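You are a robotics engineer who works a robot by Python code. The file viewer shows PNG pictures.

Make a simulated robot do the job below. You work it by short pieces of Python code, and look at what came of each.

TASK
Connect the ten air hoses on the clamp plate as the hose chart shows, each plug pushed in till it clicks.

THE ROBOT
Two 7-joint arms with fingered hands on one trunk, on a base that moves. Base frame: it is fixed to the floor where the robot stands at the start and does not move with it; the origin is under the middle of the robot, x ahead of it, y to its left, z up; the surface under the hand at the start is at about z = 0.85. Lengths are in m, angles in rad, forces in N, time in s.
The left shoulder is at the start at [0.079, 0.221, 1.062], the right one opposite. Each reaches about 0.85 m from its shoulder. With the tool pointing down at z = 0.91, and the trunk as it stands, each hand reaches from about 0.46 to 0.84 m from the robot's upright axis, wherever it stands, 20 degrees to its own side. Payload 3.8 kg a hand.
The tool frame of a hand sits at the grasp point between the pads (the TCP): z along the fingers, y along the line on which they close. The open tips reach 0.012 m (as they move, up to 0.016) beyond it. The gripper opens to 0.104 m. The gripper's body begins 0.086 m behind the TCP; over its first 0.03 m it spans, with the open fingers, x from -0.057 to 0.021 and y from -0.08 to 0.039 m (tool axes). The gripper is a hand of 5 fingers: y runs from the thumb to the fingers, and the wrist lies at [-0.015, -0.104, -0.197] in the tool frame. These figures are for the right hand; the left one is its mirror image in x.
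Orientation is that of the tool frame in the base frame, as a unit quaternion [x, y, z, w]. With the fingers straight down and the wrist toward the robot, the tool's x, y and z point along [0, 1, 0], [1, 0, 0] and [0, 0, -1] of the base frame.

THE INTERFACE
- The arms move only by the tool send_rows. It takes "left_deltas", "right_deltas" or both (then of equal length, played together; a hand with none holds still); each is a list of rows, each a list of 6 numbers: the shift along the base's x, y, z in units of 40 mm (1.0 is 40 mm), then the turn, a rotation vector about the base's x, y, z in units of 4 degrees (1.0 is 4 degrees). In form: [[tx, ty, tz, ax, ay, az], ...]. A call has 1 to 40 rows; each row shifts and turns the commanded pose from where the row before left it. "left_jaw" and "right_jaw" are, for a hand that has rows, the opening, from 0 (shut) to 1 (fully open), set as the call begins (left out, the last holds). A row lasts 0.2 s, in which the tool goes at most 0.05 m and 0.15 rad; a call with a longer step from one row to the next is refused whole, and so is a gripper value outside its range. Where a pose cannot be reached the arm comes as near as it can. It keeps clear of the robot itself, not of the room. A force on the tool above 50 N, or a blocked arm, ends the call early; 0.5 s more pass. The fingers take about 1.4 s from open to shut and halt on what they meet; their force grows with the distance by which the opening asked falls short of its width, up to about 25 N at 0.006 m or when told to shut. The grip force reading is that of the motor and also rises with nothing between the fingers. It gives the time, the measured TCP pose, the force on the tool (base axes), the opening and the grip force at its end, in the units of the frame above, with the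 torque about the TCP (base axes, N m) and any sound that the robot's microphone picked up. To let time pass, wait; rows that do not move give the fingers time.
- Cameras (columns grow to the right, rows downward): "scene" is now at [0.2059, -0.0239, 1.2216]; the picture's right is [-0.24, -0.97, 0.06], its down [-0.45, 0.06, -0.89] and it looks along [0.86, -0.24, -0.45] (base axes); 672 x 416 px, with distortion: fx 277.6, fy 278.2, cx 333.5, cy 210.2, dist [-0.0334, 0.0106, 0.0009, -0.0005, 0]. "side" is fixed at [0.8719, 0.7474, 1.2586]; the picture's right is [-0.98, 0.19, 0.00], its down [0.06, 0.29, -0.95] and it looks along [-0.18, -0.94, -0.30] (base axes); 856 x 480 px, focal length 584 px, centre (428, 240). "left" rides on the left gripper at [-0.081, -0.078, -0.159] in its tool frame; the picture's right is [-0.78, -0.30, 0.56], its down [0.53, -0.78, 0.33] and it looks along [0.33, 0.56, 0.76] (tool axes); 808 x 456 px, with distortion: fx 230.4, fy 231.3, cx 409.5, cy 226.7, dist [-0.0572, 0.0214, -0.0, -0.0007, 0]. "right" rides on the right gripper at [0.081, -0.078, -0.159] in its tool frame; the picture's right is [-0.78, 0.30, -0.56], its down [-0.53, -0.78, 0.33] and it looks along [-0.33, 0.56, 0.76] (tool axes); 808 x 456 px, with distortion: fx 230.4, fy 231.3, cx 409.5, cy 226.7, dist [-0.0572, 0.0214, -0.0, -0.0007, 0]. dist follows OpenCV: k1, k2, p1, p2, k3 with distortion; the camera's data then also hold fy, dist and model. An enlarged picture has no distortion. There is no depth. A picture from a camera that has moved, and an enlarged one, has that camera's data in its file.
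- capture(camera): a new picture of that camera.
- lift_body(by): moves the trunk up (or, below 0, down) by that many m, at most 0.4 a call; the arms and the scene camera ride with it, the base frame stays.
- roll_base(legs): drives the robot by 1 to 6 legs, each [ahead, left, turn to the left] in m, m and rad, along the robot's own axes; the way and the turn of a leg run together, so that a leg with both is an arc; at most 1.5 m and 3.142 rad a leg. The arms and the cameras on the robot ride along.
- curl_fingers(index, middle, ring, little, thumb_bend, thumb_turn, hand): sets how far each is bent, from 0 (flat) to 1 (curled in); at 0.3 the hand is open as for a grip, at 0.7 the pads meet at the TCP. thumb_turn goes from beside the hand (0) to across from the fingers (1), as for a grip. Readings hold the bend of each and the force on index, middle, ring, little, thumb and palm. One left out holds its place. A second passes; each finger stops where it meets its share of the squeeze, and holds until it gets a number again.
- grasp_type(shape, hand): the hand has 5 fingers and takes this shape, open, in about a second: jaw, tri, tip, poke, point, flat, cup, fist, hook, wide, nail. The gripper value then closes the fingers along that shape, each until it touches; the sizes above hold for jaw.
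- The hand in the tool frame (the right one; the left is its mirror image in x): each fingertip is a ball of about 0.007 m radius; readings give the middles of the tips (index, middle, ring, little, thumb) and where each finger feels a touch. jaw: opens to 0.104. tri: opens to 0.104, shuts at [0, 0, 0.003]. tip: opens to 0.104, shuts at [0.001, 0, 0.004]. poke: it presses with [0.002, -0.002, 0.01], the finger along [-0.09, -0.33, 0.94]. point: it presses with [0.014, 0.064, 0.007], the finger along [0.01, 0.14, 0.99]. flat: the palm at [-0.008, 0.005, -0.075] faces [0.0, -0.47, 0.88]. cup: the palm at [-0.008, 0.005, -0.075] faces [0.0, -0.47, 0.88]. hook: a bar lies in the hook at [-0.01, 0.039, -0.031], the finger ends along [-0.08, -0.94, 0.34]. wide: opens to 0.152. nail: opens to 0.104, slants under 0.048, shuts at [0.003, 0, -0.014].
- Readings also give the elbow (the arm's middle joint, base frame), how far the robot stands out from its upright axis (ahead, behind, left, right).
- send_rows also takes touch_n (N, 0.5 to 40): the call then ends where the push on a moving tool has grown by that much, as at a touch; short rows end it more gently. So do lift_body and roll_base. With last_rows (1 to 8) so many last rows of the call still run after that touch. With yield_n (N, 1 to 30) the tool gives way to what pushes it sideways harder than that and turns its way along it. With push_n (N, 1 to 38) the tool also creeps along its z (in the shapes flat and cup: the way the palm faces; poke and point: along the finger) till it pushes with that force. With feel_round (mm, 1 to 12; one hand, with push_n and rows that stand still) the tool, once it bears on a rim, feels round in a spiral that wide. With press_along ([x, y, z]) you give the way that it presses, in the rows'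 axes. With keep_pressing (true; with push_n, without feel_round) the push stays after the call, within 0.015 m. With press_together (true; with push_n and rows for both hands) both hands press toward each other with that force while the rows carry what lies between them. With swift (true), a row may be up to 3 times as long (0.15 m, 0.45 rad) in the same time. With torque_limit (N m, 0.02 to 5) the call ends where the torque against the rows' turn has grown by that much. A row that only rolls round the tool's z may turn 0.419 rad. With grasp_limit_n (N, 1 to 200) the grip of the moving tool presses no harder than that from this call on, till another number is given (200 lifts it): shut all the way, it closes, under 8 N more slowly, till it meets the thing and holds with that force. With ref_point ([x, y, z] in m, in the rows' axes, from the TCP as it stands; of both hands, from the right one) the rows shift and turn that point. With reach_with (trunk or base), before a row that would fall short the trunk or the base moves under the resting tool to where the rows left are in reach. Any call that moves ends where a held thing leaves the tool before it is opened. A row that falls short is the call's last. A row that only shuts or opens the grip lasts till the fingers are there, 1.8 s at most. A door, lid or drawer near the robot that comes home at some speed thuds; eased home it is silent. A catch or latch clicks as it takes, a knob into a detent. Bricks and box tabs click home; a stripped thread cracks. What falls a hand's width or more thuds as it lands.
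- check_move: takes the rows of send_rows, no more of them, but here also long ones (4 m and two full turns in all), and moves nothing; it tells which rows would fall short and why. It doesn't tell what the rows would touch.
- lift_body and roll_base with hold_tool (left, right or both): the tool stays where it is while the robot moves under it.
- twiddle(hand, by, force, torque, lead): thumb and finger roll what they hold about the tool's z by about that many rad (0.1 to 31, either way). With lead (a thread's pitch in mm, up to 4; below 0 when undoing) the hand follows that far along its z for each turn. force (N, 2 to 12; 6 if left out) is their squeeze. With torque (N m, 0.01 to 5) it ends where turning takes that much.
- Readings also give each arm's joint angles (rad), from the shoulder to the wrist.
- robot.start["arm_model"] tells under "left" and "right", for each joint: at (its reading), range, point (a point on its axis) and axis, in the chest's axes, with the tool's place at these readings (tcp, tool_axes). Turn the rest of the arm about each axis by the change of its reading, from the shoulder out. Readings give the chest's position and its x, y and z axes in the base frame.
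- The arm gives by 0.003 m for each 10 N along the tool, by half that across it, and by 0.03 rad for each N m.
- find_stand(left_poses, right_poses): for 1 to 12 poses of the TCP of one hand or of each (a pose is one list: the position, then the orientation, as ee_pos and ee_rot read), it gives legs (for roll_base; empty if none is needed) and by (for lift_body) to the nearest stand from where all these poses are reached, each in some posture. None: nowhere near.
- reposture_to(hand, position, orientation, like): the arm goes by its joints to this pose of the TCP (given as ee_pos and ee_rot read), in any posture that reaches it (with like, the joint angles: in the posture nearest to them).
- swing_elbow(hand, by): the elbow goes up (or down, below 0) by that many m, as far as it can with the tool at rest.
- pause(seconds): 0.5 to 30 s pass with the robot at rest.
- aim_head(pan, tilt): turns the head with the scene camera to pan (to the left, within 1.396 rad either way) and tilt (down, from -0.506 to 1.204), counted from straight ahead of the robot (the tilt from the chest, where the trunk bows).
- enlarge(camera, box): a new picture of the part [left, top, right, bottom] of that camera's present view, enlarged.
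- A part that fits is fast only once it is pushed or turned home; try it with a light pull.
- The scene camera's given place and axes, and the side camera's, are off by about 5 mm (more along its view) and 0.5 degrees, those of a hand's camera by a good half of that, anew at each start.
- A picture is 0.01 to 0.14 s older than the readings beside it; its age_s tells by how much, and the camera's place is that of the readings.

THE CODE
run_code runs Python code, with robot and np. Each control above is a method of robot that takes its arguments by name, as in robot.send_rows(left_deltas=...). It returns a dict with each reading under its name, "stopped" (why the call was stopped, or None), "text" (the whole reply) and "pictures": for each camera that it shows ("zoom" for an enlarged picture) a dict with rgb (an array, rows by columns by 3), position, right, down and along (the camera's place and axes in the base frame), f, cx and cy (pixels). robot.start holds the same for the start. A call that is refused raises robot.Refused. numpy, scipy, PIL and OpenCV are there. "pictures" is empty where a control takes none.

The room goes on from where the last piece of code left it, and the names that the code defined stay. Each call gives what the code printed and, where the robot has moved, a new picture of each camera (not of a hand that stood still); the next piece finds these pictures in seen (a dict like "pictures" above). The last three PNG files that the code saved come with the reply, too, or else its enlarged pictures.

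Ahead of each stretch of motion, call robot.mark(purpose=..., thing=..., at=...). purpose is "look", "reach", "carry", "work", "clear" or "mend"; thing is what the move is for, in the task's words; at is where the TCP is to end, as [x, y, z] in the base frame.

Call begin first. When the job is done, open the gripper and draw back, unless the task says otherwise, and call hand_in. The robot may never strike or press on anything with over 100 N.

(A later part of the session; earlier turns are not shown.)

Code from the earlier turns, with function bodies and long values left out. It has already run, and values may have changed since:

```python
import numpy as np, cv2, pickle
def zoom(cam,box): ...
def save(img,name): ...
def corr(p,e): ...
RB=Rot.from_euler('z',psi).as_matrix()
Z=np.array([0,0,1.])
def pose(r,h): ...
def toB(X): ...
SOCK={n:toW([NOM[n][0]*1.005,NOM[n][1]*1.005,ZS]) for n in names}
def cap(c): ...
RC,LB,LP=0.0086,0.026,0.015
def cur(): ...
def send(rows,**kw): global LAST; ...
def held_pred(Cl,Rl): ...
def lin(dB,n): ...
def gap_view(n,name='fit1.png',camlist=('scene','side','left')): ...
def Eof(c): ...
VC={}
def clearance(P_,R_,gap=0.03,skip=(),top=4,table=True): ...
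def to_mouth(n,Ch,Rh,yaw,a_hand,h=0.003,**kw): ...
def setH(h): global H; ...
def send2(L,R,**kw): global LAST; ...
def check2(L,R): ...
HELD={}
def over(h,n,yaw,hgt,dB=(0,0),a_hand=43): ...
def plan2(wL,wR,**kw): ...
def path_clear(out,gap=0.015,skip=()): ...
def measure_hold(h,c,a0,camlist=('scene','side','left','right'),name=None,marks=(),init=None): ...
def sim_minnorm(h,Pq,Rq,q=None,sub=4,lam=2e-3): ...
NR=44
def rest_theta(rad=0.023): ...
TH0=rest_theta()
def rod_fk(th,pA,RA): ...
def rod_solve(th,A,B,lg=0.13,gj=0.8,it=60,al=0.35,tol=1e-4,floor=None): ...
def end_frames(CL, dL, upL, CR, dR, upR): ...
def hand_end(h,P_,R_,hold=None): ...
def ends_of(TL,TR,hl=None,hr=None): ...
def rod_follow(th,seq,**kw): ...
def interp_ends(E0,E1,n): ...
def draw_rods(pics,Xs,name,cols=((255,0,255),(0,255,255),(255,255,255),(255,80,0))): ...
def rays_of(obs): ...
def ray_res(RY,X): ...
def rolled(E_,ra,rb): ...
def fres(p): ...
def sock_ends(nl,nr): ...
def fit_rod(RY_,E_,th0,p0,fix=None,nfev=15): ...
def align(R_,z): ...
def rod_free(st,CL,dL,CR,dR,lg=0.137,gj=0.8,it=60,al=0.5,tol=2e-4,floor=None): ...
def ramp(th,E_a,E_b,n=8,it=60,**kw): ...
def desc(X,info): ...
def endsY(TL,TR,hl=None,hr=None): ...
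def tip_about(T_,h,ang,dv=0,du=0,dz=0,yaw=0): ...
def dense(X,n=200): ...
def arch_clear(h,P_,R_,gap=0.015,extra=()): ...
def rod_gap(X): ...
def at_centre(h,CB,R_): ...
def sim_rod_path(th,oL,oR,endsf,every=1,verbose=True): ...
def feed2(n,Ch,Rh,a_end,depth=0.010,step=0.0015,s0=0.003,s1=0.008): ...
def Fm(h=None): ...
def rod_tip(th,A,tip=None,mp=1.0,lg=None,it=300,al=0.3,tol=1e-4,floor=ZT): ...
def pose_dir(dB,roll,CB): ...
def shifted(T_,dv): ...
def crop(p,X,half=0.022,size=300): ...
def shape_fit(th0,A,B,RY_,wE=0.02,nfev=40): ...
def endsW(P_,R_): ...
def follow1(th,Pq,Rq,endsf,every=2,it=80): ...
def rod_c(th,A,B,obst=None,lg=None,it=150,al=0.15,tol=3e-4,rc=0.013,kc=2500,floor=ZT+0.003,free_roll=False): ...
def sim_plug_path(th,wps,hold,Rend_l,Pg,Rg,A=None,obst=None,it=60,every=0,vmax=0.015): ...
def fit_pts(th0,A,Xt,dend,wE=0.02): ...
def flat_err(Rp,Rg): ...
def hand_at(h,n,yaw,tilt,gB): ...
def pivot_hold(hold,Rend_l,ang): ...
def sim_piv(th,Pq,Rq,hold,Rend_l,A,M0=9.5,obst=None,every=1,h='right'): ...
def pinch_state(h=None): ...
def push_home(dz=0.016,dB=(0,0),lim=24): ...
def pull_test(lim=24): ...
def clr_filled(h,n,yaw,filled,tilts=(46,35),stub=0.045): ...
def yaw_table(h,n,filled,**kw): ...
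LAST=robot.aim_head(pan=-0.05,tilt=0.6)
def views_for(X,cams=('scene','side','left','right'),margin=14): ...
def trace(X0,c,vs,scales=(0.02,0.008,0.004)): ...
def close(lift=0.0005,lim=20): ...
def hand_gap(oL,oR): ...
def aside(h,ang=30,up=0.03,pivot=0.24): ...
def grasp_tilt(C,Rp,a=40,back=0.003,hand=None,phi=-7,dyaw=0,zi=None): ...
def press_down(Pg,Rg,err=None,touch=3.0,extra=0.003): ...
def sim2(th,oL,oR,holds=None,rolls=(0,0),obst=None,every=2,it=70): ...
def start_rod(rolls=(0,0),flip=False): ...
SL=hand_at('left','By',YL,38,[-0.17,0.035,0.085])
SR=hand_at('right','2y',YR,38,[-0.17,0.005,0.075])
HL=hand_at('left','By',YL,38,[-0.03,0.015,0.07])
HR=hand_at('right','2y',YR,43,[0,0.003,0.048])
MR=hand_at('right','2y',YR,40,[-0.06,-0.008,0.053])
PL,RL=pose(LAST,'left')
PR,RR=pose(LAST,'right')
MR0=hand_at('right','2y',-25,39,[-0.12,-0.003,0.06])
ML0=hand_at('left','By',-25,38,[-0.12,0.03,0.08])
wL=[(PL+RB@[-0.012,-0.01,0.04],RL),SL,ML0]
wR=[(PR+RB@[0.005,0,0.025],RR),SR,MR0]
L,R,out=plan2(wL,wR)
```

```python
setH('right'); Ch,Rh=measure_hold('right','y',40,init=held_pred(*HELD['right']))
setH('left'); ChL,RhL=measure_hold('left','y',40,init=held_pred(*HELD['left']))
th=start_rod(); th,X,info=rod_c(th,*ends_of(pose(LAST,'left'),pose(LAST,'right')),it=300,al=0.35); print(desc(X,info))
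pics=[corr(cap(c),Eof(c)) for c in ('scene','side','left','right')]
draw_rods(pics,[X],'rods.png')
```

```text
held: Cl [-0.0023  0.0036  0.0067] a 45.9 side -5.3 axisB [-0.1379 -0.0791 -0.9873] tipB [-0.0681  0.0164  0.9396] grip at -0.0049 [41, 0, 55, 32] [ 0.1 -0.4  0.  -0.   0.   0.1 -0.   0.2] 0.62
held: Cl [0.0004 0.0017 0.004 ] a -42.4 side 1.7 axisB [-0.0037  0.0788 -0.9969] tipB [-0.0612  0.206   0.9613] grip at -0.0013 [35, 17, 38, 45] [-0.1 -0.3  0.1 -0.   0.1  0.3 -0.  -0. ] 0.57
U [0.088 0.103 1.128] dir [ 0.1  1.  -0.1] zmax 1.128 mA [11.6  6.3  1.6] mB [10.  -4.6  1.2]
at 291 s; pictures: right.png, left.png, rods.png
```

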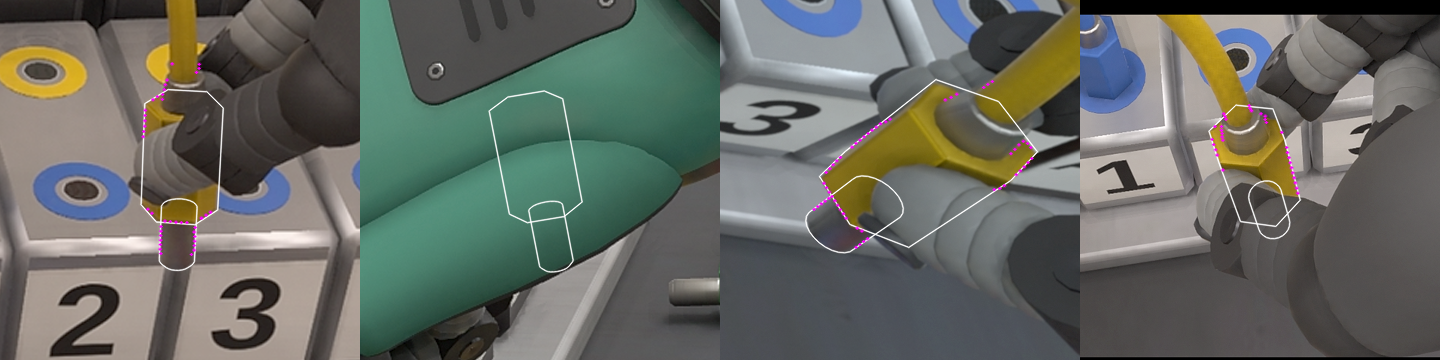

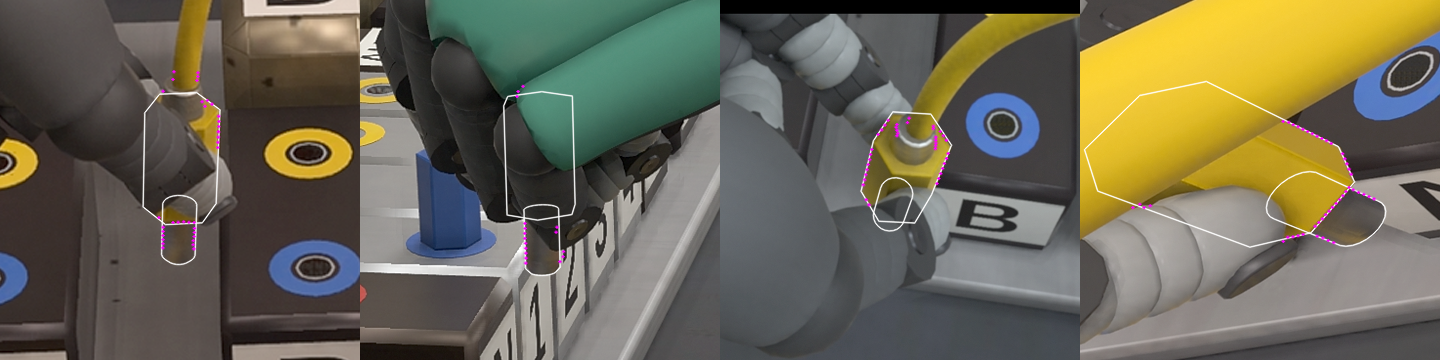

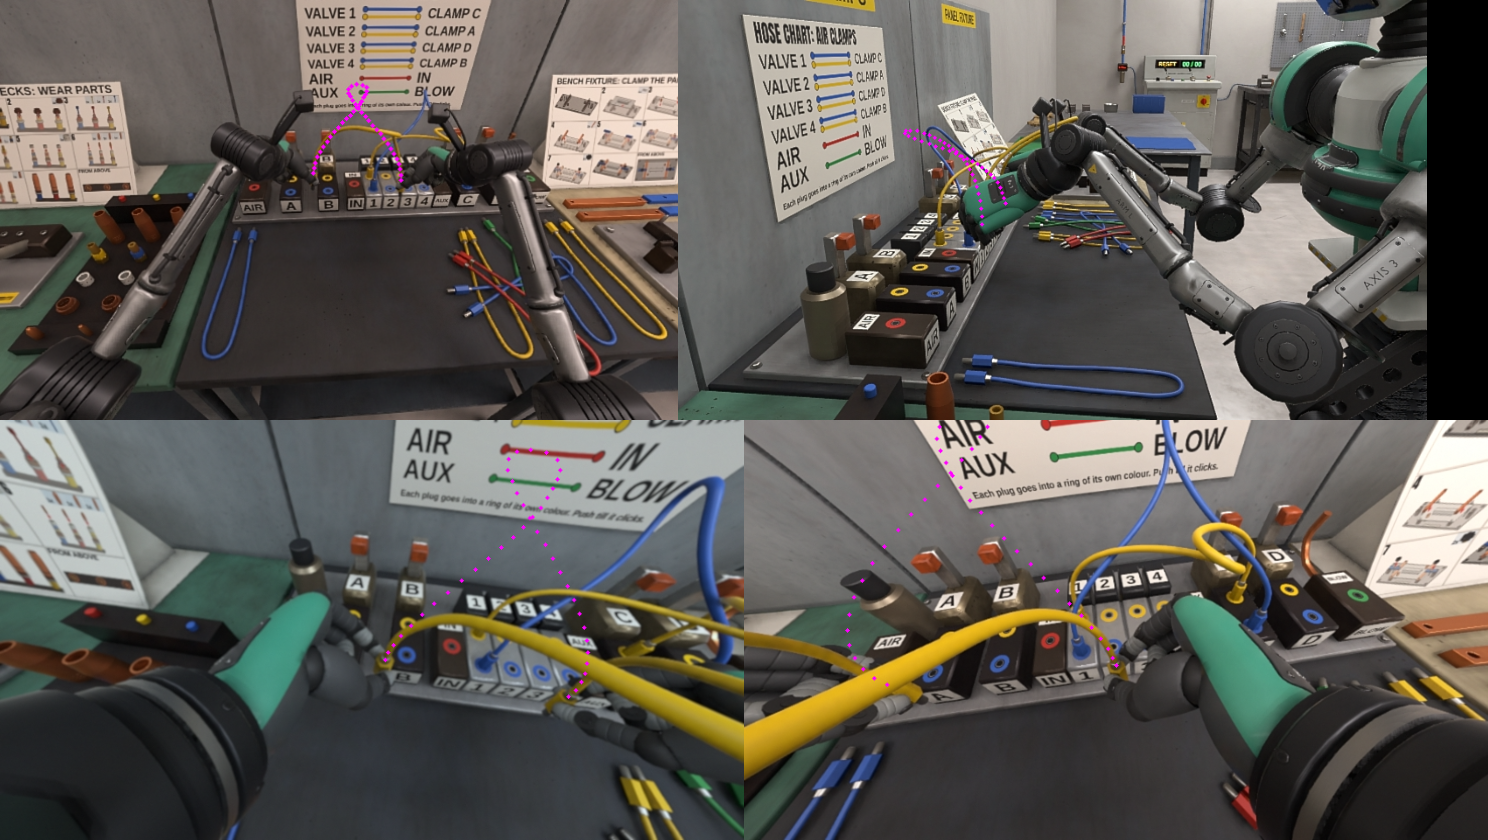

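```python
def start_rod_at(TL,TR,rolls=(0,0)):
    E_=rolled(ends_of(TL,TR),*rolls); M=(E_[0][0]+E_[1][0])/2; d=-E_[0][1][:,2]+E_[1][1][:,2]; d[2]=0; d/=np.linalg.norm(d); l=np.cross(Z,d)
    E0_=end_frames(M+d*LB/2+l*.023,d,Z,M+d*LB/2-l*.023,d,Z); th=TH0
    for A,B in interp_ends(E0_,E_,6): th,X,info=rod_c(th,A,B,it=80,al=0.35)
    return th
Xs=[]
for ro in ((0,0),(0.5,-0.5),(-0.5,0.5)):
    th=start_rod_at((PL,RL),(PR,RR),ro); th,X=sim2(th,out[0],out[1],rolls=ro,every=0); Xs.append(X); print(ro,toB(X[NR//2]).round(3))
draw_rods(pics,Xs,'rods.png')
```

```text
(0, 0) [-0.185  0.084  1.177]
(0.5, -0.5) [-0.184  0.078  1.175]
(-0.5, 0.5) [-0.19   0.091  1.171]
at 291 s; pictures: rods.png
```

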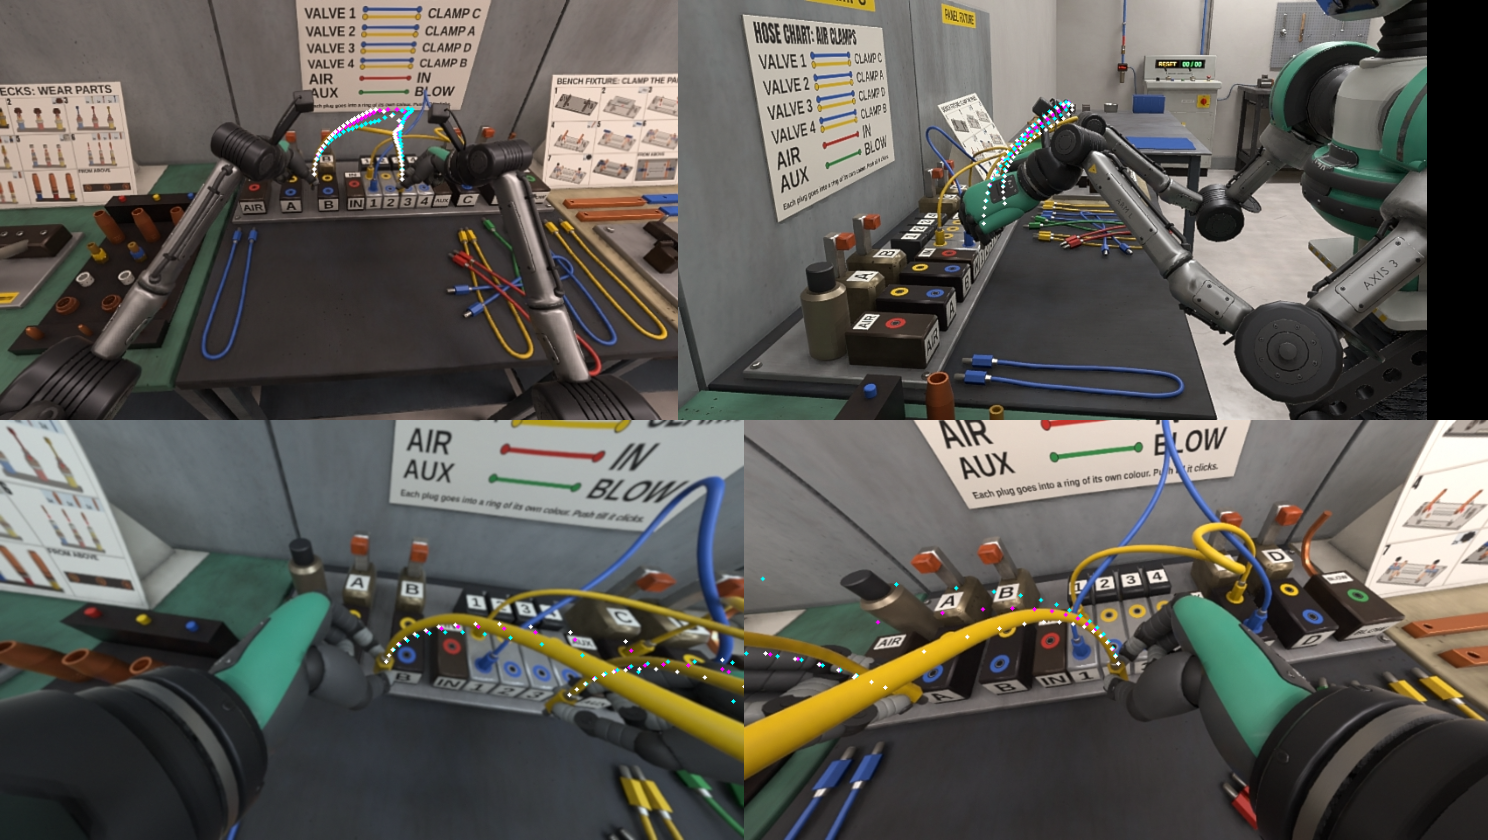

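```python
z=zoom('scene',[290,85,470,195]); save(z['rgb'],'z1.png')
z=zoom('side',[280,90,480,290]); save(z['rgb'],'z2.png')
```

```text
at 291 s; pictures: z1.png, z2.png
```

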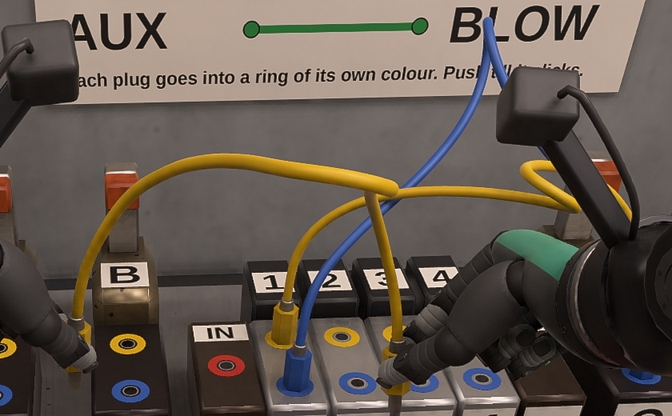

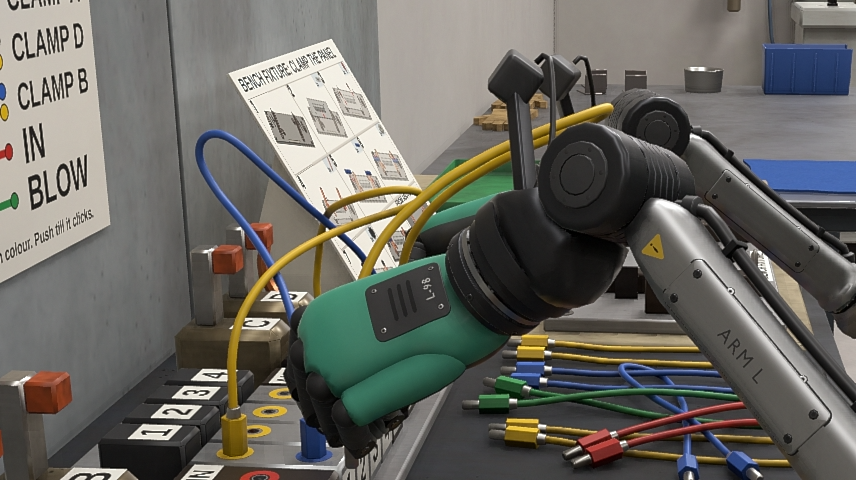

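```python
for y in (-10,-20,-25,-30,-35):
    setH('right'); P_,R_=over('right','2y',y,-0.015,a_hand=44); print(y,clearance(P_,R_,0.015,top=3,table=False), arch_clear('right',P_,R_))
HR=over('right','2y',-25,0.010,a_hand=44); MR=over('right','2y',-25,0.022,dB=(-0.045,-0.006),a_hand=43)
HL=hand_at('left','By',-25,40,[-0.03,0.02,0.07])
L,R,out=plan2([HL],[MR,HR],vmax=0.022)
check2(L,R); path_clear(out); print(hand_gap(*out))
for i in range(0,len(out[1][1]),1): print(i,toB(out[1][1][i]).round(3),arch_clear('right',out[1][1][i],out[1][2][i]))
print(sim_minnorm('left',out[0][1],out[0][2])[-1].round(2),sim_minnorm('right',out[1][1],out[1][2])[-1].round(2))
```

```text
-10 [(0.0077, 'valves', 'thT'), (0.0148, 'sol', 'idx0'), (0.0248, 'plug1y', 'thT')] (-0.006, '1y', 'wrist0')
-20 [(0.0077, 'valves', 'thT'), (0.0156, 'sol', 'idx0'), (0.0214, 'plug1y', 'thT')] (0.0, '1y', 'wrist0')
-25 [(0.0077, 'valves', 'thT'), (0.0161, 'sol', 'idxT'), (0.0197, 'plug1y', 'thT')] (0.006, '1y', 'wrist0')
-30 [(0.0077, 'valves', 'thT'), (0.0164, 'sol', 'idxT'), (0.018, 'plug1y', 'thT')] (0.008, '1y', 'palm0')
-35 [(0.0077, 'valves', 'thT'), (0.0164, 'plug1y', 'thT'), (0.0168, 'sol', 'idxT')] (0.009, '1y', 'palmT')
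8 rows: ['every row is in reach']
left [(0.0598, 'bodyB', 'idxT')]
right [(0.0205, 'plug1y', 'thT')]
0.141
0 [-0.06   0.017  0.974] (0.002, '1y', 'palmT')
1 [-0.045  0.016  0.973] (-0.003, '1y', 'palmT')
2 [-0.025  0.016  0.971] (-0.006, '1y', 'palm0')
3 [-0.006  0.015  0.969] (-0.007, '1y', 'palm0')
4 [0.013 0.016 0.966] (-0.014, '1y', 'palmT')
5 [0.031 0.017 0.961] (-0.019, '1y', 'palmT')
6 [0.044 0.02  0.957] (-0.017, '1y', 'palm0')
7 [0.05  0.021 0.955] (-0.017, '1y', 'palm0')
[ 0.99  0.12 -0.57  1.32  0.3  -1.14  1.25] [ 0.81  0.19 -0.15  1.3   0.45 -0.96  0.74]
at 291 s; pictures: scene, side
```

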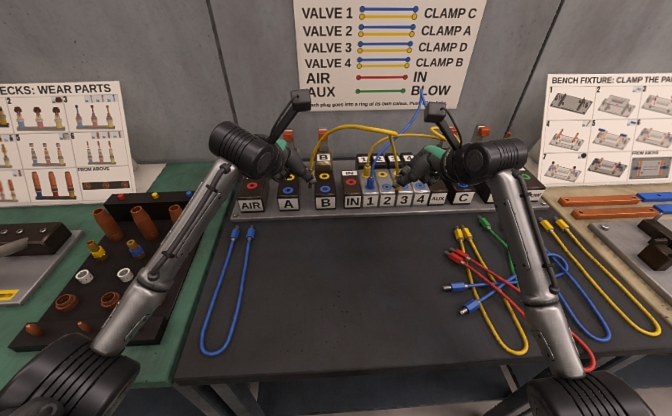

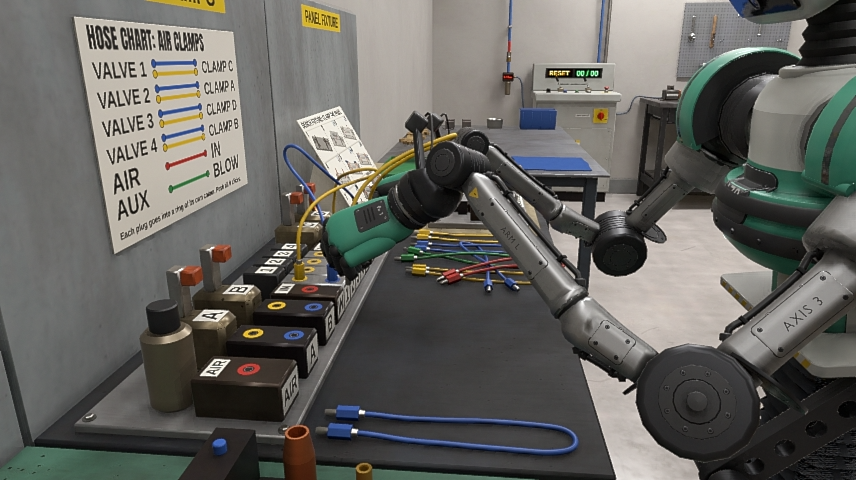

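```python
send2(L,R); pinch_state('left'); pinch_state('right')
setH('right'); Ch,Rh=measure_hold('right','y',44,init=held_pred(*HELD['right']),marks=[(SOCK['2y'],0.004)])
print(toB(SOCK['2y']))
```

```text
t 293.3 stop: None []
   L [0.0235 0.1944 0.9837] F [ 0.4  0.7 -1.5] gap 0.0135 ff [8.2, 0.0, 0.1, 0.0, 8.3, 0.1] q [ 1.04  0.2  -0.68  1.33  0.38 -1.12  1.34] elb [-0.39  0.45  1.02]
   R [0.0534 0.0186 0.955 ] F [-0.4 -0.4 -0.9] gap 0.0053 ff [10.5, 0.1, 0.0, 0.1, 11.1, 0.0] q [ 0.83  0.24 -0.2   1.29  0.49 -0.94  0.78] elb [-0.42 -0.1   0.98]
   left pinch: tips dx 0.0016 dy 0.0254 dz 0.0009 force 8.2 8.3
   right pinch: tips dx 0.0040 dy 0.0200 dz 0.0005 force 10.5 11.1
held: Cl [-0.0059  0.0027  0.0087] a 40.1 side 9.4 axisB [ 0.259  -0.0453 -0.9648] tipB [0.0647 0.0174 0.918 ] grip at -0.0082 [16, 2, 20, 29] [ 0.2  0.2 -0.2 -0.  -0.   0.1 -0.2 -0.1] 0.78
[0.055  0.021  0.9108]
at 298 s; pictures: scene, right, left, side, right.png
```

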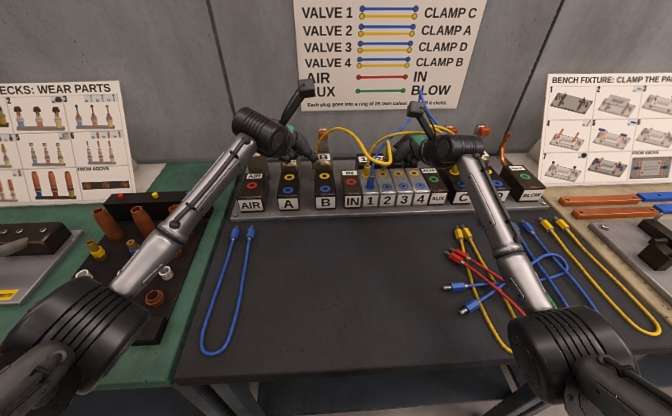

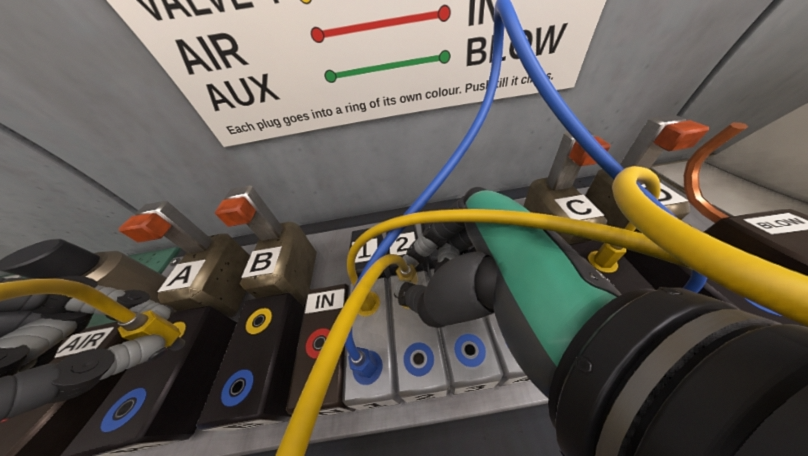

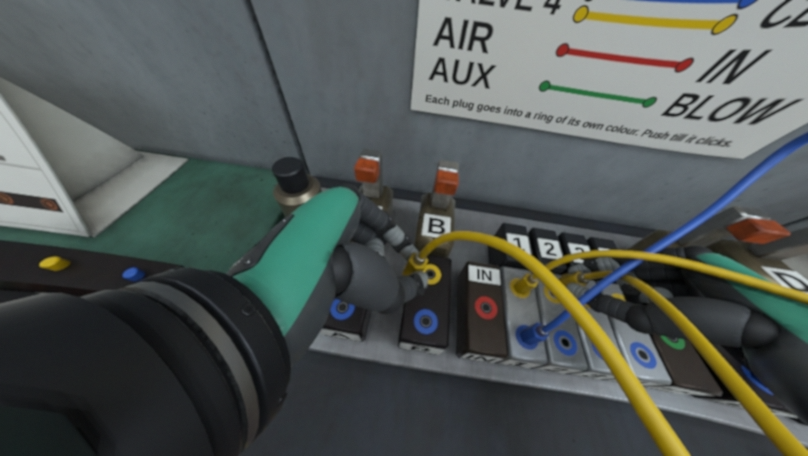

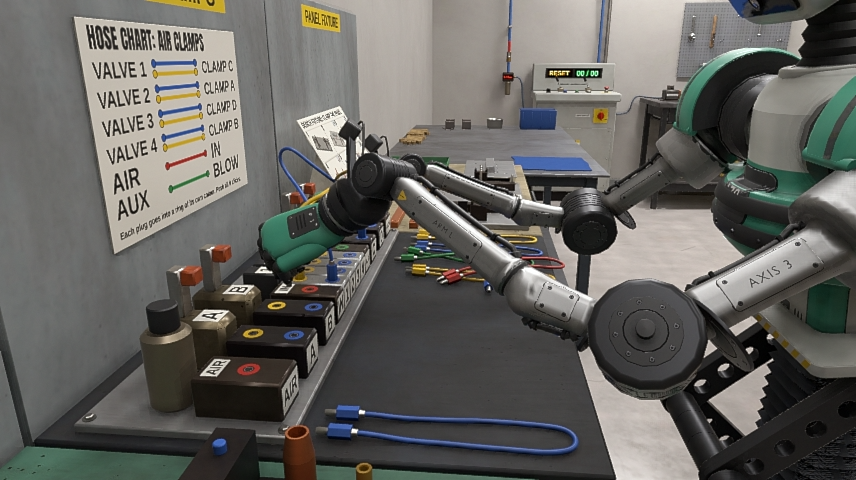

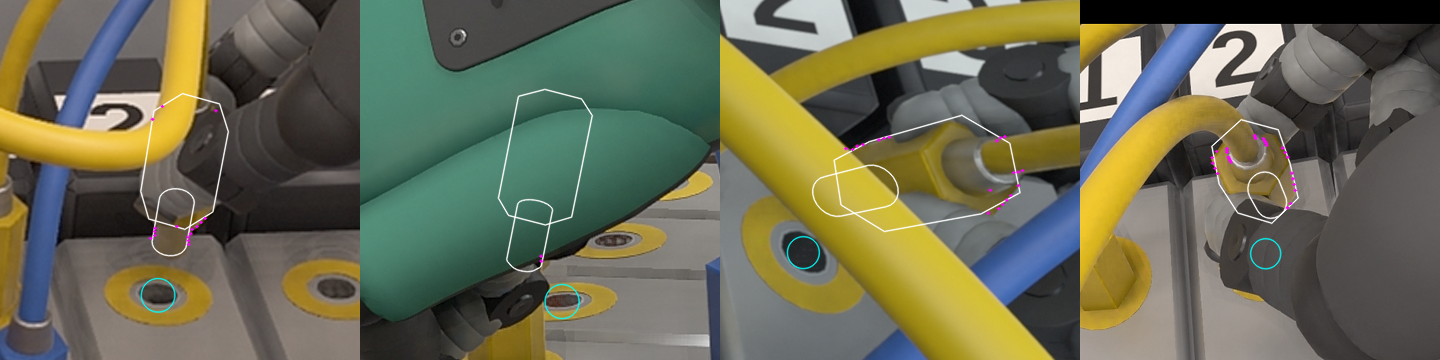

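```python
setH('right'); Ch,Rh=measure_hold('right','y',44,init=held_pred(*HELD['right']),marks=[(SOCK['2y'],0.004)],camlist=('scene','left','right'))
setH('left'); ChL,RhL=measure_hold('left','y',44,init=held_pred(*HELD['left']))
z=zoom('scene',[290,95,470,205]); save(z['rgb'],'z1.png')
```

```text
held: Cl [-0.0077  0.0031  0.0106] a 37.2 side 12.7 axisB [ 0.3303 -0.0251 -0.9435] tipB [0.0673 0.0178 0.916 ] grip at -0.0108 [27, 19, 23] [-0.3  0.   0.   0.2  0.3 -0.3] 0.8
held: Cl [0.002  0.0025 0.0072] a -58.6 side 12.6 axisB [ 0.0661  0.371  -0.9263] tipB [0.0289 0.203  0.951 ] grip at -0.0064 [14, 11, 20, 35] [-0.  -0.1 -0.3 -0.   0.2 -0.4  0.1  0.5] 0.99
at 308 s; pictures: right.png, left.png, z1.png
```

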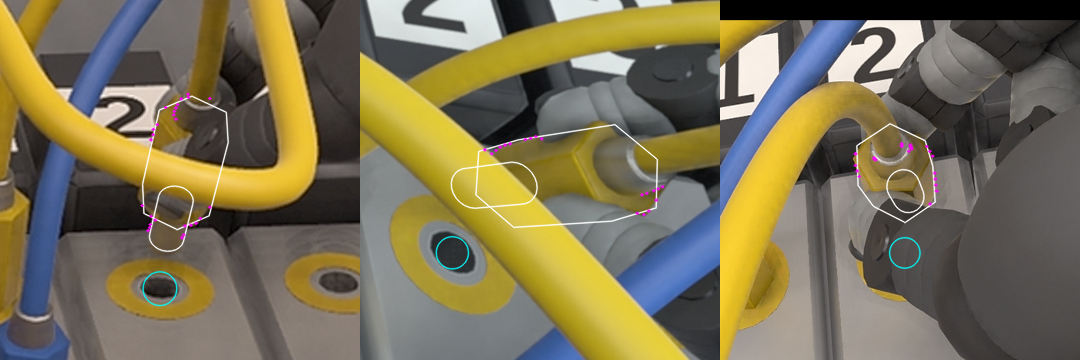

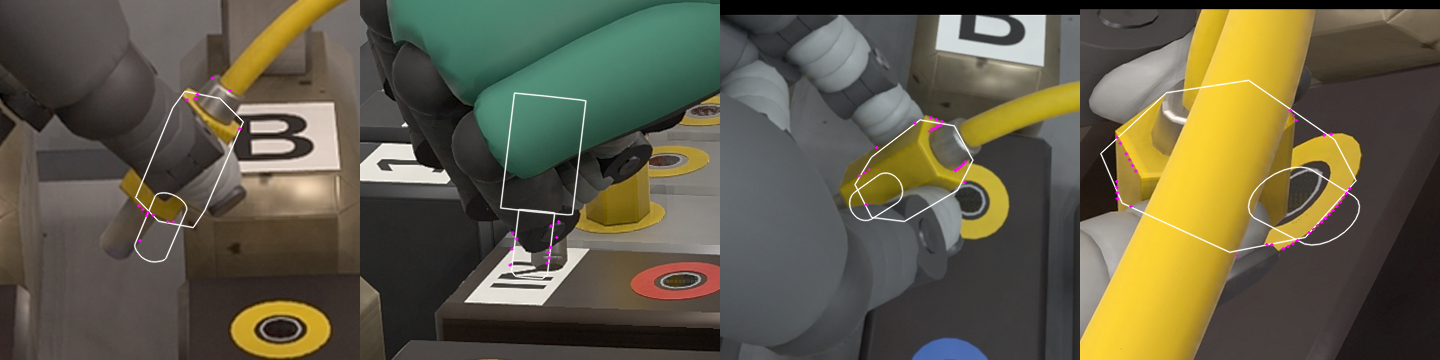

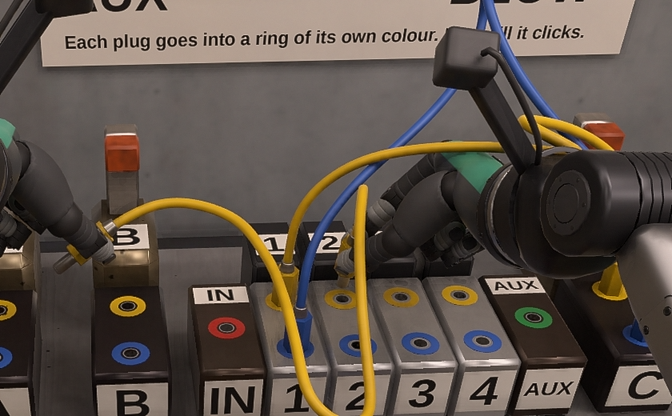

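```python
r=send2([[0]*6]*2,[[0]*6]*2,left_jaw=0.0,right_jaw=0.0,grasp_limit_n=22); pinch_state('left'); pinch_state('right')
for h in ('left','right'): print(LAST[h+'_grip_force'],LAST[h+'_touch'],np.array(LAST[h+'_fingertips'])[[0,4]].tolist(),LAST[h+'_bend'])
```

```text
t 311.8 stop: None []
   L [0.023  0.1955 0.9835] F [-0.1 -0.3 -0.1] gap 0.0117 ff [8.4, 0.1, 0.0, 0.1, 8.3, 0.0] q [ 1.04  0.2  -0.68  1.33  0.38 -1.12  1.34] elb [-0.39  0.45  1.02]
   R [0.0532 0.0184 0.955 ] F [ 0.4 -0.1 -0.4] gap 0.0065 ff [9.9, 0.0, 0.0, 0.0, 9.5, 0.1] q [ 0.82  0.24 -0.2   1.29  0.5  -0.94  0.78] elb [-0.43 -0.1   0.98]
   left pinch: tips dx -0.0018 dy 0.0254 dz 0.0011 force 8.4 8.3
   right pinch: tips dx 0.0042 dy 0.0219 dz 0.0014 force 9.9 9.5
10.5 [[0.0003, 0.0085, 0.0038], None, None, None, [-0.0013, -0.0068, 0.0026]] [[-0.0016, 0.0124, 0.0044], [0.0002, -0.013, 0.0033]] [0.65, 1.0, 1.0, 1.0, 0.66, 1.0]
10.1 [[0.0, 0.0074, 0.0045], None, None, None, [-0.002, -0.0068, 0.0031]] [[0.001, 0.0097, 0.004], [-0.0032, -0.0122, 0.0026]] [0.67, 1.0, 1.0, 1.0, 0.66, 1.0]
at 312 s; pictures: scene, side
```

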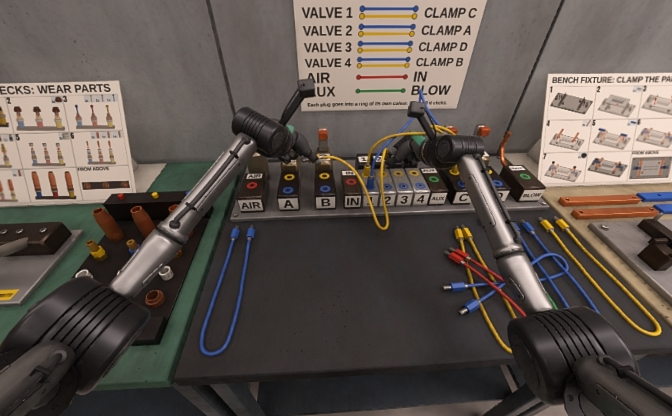

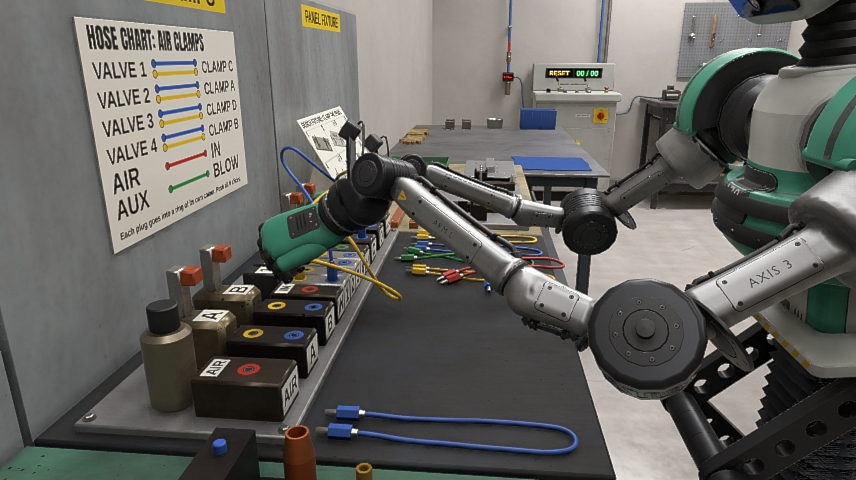

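```python
def keep_err():
    for c in ('left','right'):
        ks=[k for k in VC if k[0]==c]
        if ks: VC[(c,LAST['t'])]=VC[max(ks,key=lambda k:k[1])]
keep_err()
setH('right'); Ch,Rh=measure_hold('right','y',44,init=held_pred(*HELD['right']),marks=[(SOCK['2y'],0.004)],camlist=('scene','left','right'))
z=zoom('scene',[290,115,440,235]); save(z['rgb'],'z1.png')
```

```text
held: Cl [-0.0066  0.0027  0.0096] a 40.5 side 6.9 axisB [ 0.2219 -0.0263 -0.9747] tipB [0.0637 0.0179 0.9165] grip at -0.0083 [23, 46, 29] [-0.4 -0.3  0.2  0.8 -0.  -0.6] 0.69
at 318 s; pictures: right.png, z1.png
```

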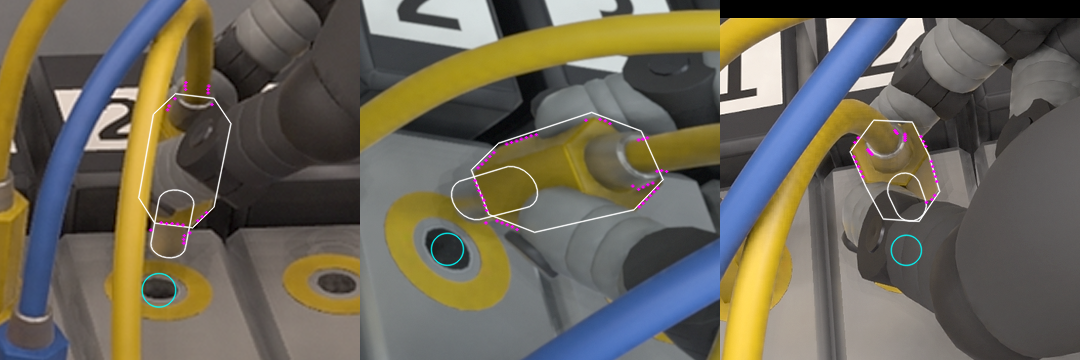

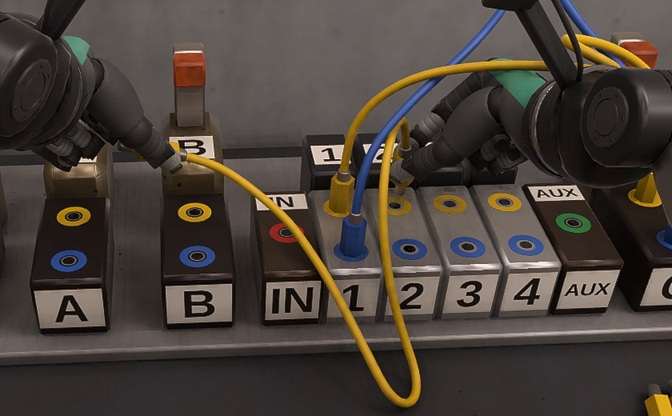

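```python
setH('right')
Cl,Rl=to_mouth('2y',Ch,Rh,-25,42,h=0.002,touch_n=4)
HELD['right']=(Cl,Rl); keep_err()
Ch,Rh=measure_hold('right','y',44,init=held_pred(Cl,Rl),marks=[(SOCK['2y'],0.004)],camlist=('scene','left','right'))
```

```text
t 323.2 stop: None | tcpB [0.0518 0.0202 0.9509] F [ 0.3 -0.4 -0.9] gap 0.006 ff [10.7, 0.0, 0.0, 0.0, 10.5, 0.0] q [ 0.96  0.22 -0.2   1.13  0.54 -1.13  0.81] []
err [-0.0011  0.0006 -0.0017]
held: Cl [-0.0072  0.0049  0.008 ] a 49.1 side 11.3 axisB [ 0.0134 -0.1471 -0.989 ] tipB [0.0553 0.0146 0.912 ] grip at -0.0083 [43, 51, 20] [-0.3 -0.4  0.2  0.3  0.2 -0. ] 0.74
at 324 s; pictures: scene, right, side, right.png
```

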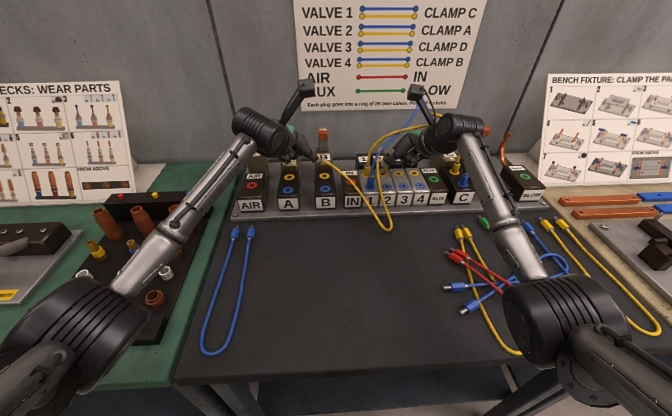

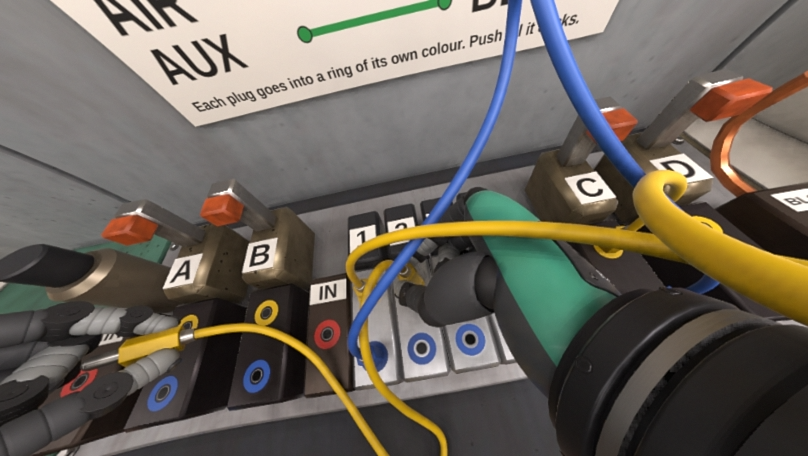

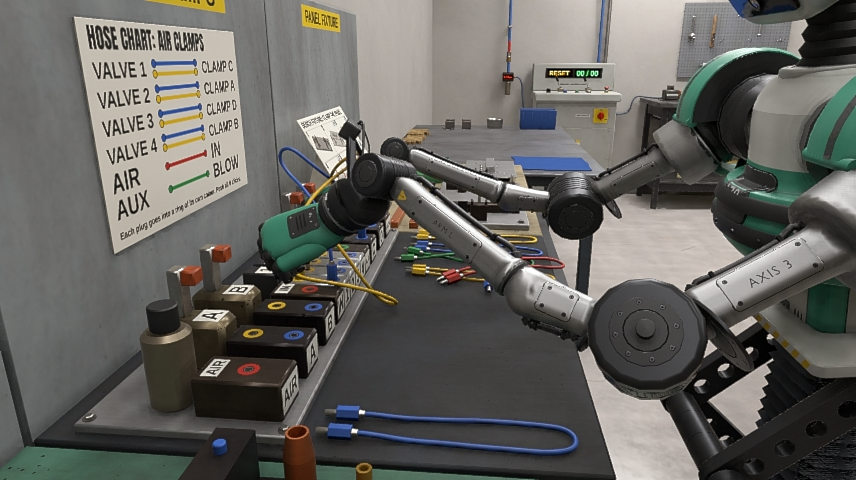

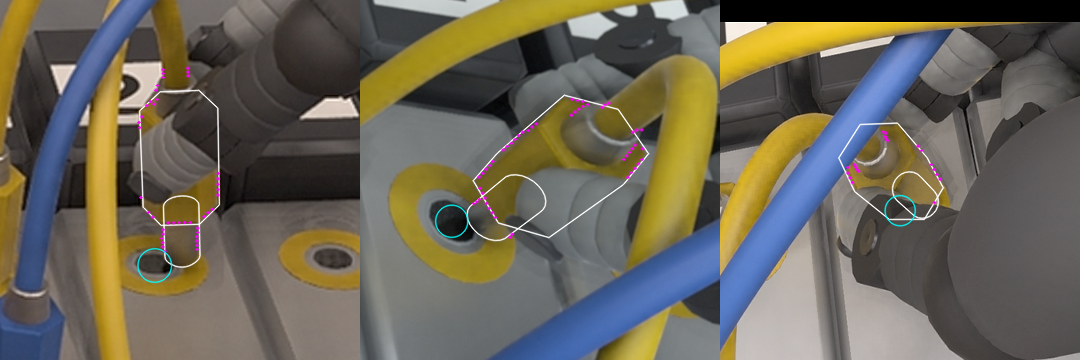

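```python
robot.mark(purpose='work',thing='yellow plug into valve 2',at=[float(x) for x in over('right','2y',-25,-0.015,a_hand=44)[0]])
setH('right'); tip=Ch+Rh[:,2]*0.028; dB=(SOCK['2y']-tip)@RB; dB[2]=0.0005
send(lin(dB,2)+[[0]*6],touch_n=5); keep_err()
Ch,Rh=measure_hold('right','y',44,init=held_pred(*HELD['right']),marks=[(SOCK['2y'],0.004)],camlist=('scene','left','right'))
tip=Ch+Rh[:,2]*0.028; off=(tip-SOCK['2y'])@RB; print('off',off.round(4))
if np.hypot(*off[:2])<0.003:
    rows,_=feed2('2y',Ch,Rh,44); send(rows+[[0]*6]*2,touch_n=8); pinch_state()
```

```text
t 324.8 stop: None | tcpB [0.052  0.0254 0.9509] F [ 0.4 -0.4 -0.4] gap 0.0061 ff [10.6, 0.0, 0.0, 0.0, 10.4, 0.1] q [ 0.96  0.21 -0.21  1.13  0.53 -1.13  0.82] []
held: Cl [-0.0052  0.0026  0.0072] a 50.1 side 12.7 axisB [ 0.0303 -0.1717 -0.9847] tipB [0.0545 0.0207 0.9142] grip at -0.0058 [30, 50, 4] [-0.1 -0.   0.3 -0.1 -0.1  0.2] 0.76
off [-0.0005 -0.0003  0.0034]
hand tilt 41.7 -> 44.0 [(0.0146, 'plug1y', 'thT'), (0.0156, 'plug1y', 'thT'), (0.0168, 'sol', 'idxT'), (0.0152, 'sol', 'idxT')] seated [(0.0092, 'valves', 'idxT')]
t 330.0 stop: None | tcpB [0.0546 0.0201 0.9429] F [0.1 0.2 5.1] gap 0.0057 ff [22.0, 0.0, 0.0, 0.1, 22.5, 0.0] q [ 0.94  0.21 -0.18  1.12  0.56 -1.08  0.79] []
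   right pinch: tips dx 0.0020 dy 0.0215 dz 0.0018 force 22.0 22.5
at 330 s; pictures: scene, right, side, right.png
```

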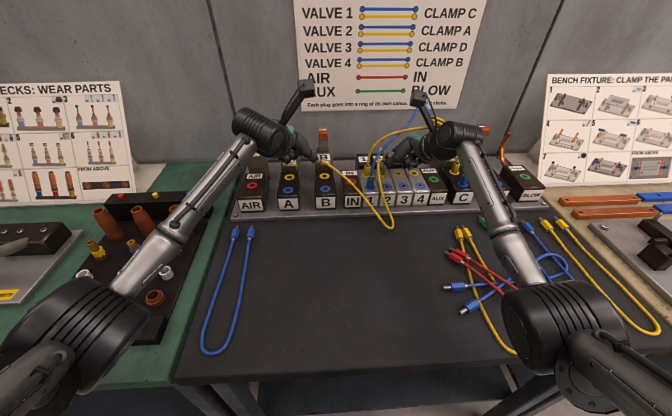

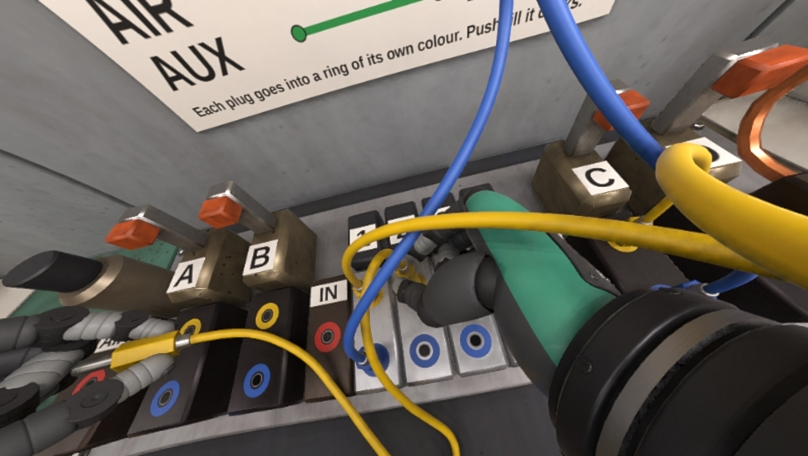

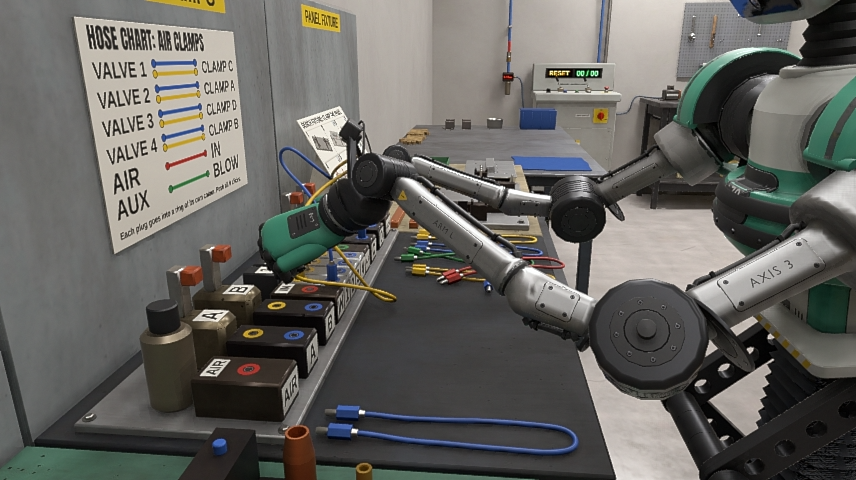

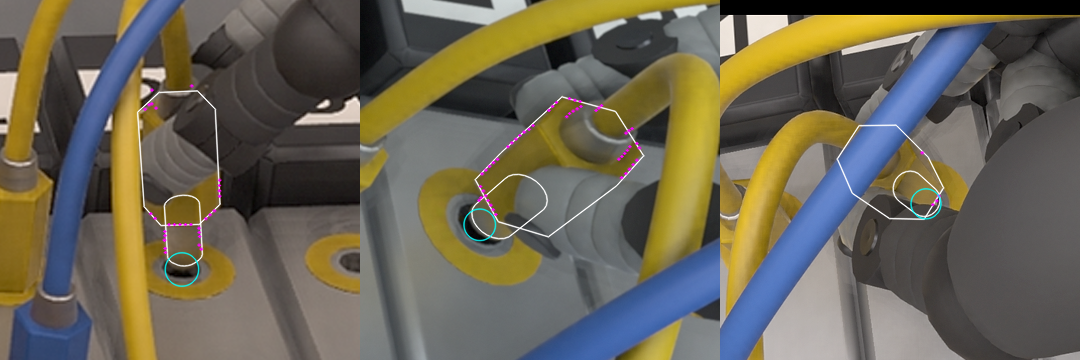

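```python
keep_err(); print(toB(_[-1]))
Ch,Rh=measure_hold('right','y',44,init=(SOCK['2y']+[0,0,0.028-0.005],held_pred(*HELD['right'])[1]),marks=[(SOCK['2y'],0.004)],camlist=('scene','left','right'))
gap_view('2y',camlist=('scene','left','right'))
```

```text
[0.0534 0.0197 0.9379]
held: Cl [-0.0036  0.0021  0.0069] a 48.0 side 2.8 axisB [-0.0905 -0.0259 -0.9956] tipB [0.0541 0.0209 0.9073] grip at -0.0060 [44, 55, 22] [-0.4  0.5  0.8 -0.4 -0.3  0.3] 0.78
at 330 s; pictures: right.png, fit1.png
```

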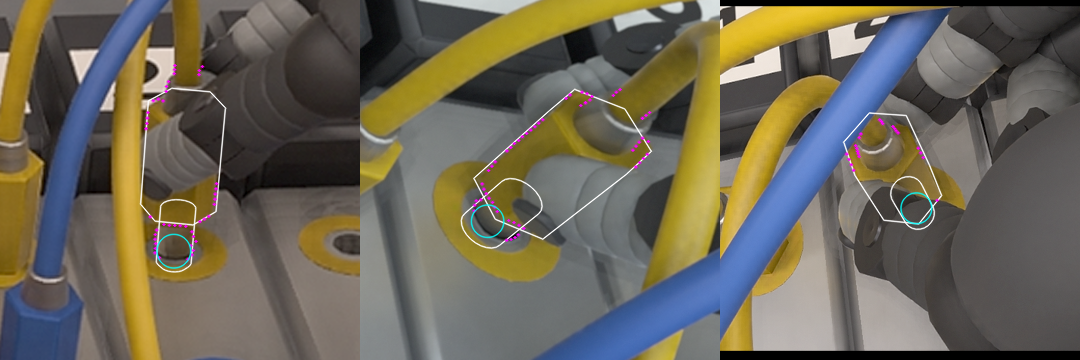

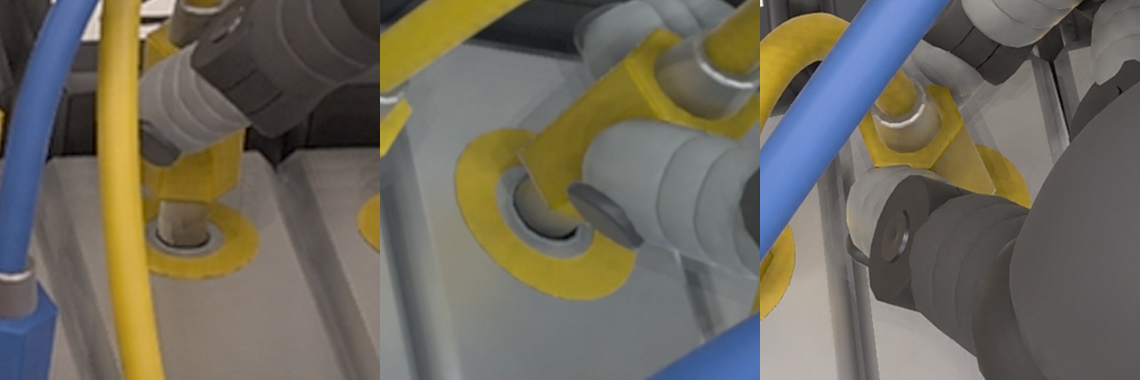

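```python
setH('right')
ok=push_home(dz=0.017,dB=(-0.0015,-0.0003),lim=22); print('snap',ok)
if ok: pull_test(lim=22)
keep_err(); gap_view('2y',camlist=('scene','left','right'))
```

```text
t 332.0 stop: None | tcpB [0.0531 0.0204 0.9329] F [ 0.7  1.1 12.9] gap 0.0047 ff [24.2, 0.1, 0.0, 0.0, 24.3, 0.0] q [ 0.92  0.21 -0.18  1.12  0.57 -1.04  0.78] ['heard: snap']
   right pinch: tips dx 0.0012 dy 0.0199 dz 0.0023 force 24.2 24.3
snap True
t 333.7 stop: None | tcpB [0.0529 0.0218 0.9375] F [-0.5  1.6 -1. ] gap 0.0047 ff [20.8, 0.0, 0.0, 0.1, 19.8, 0.0] q [ 0.92  0.21 -0.18  1.12  0.56 -1.07  0.79] []
  pull [-0.5  1.6 -1. ] rise 0.0046
at 334 s; pictures: scene, right, side, fit1.png
```

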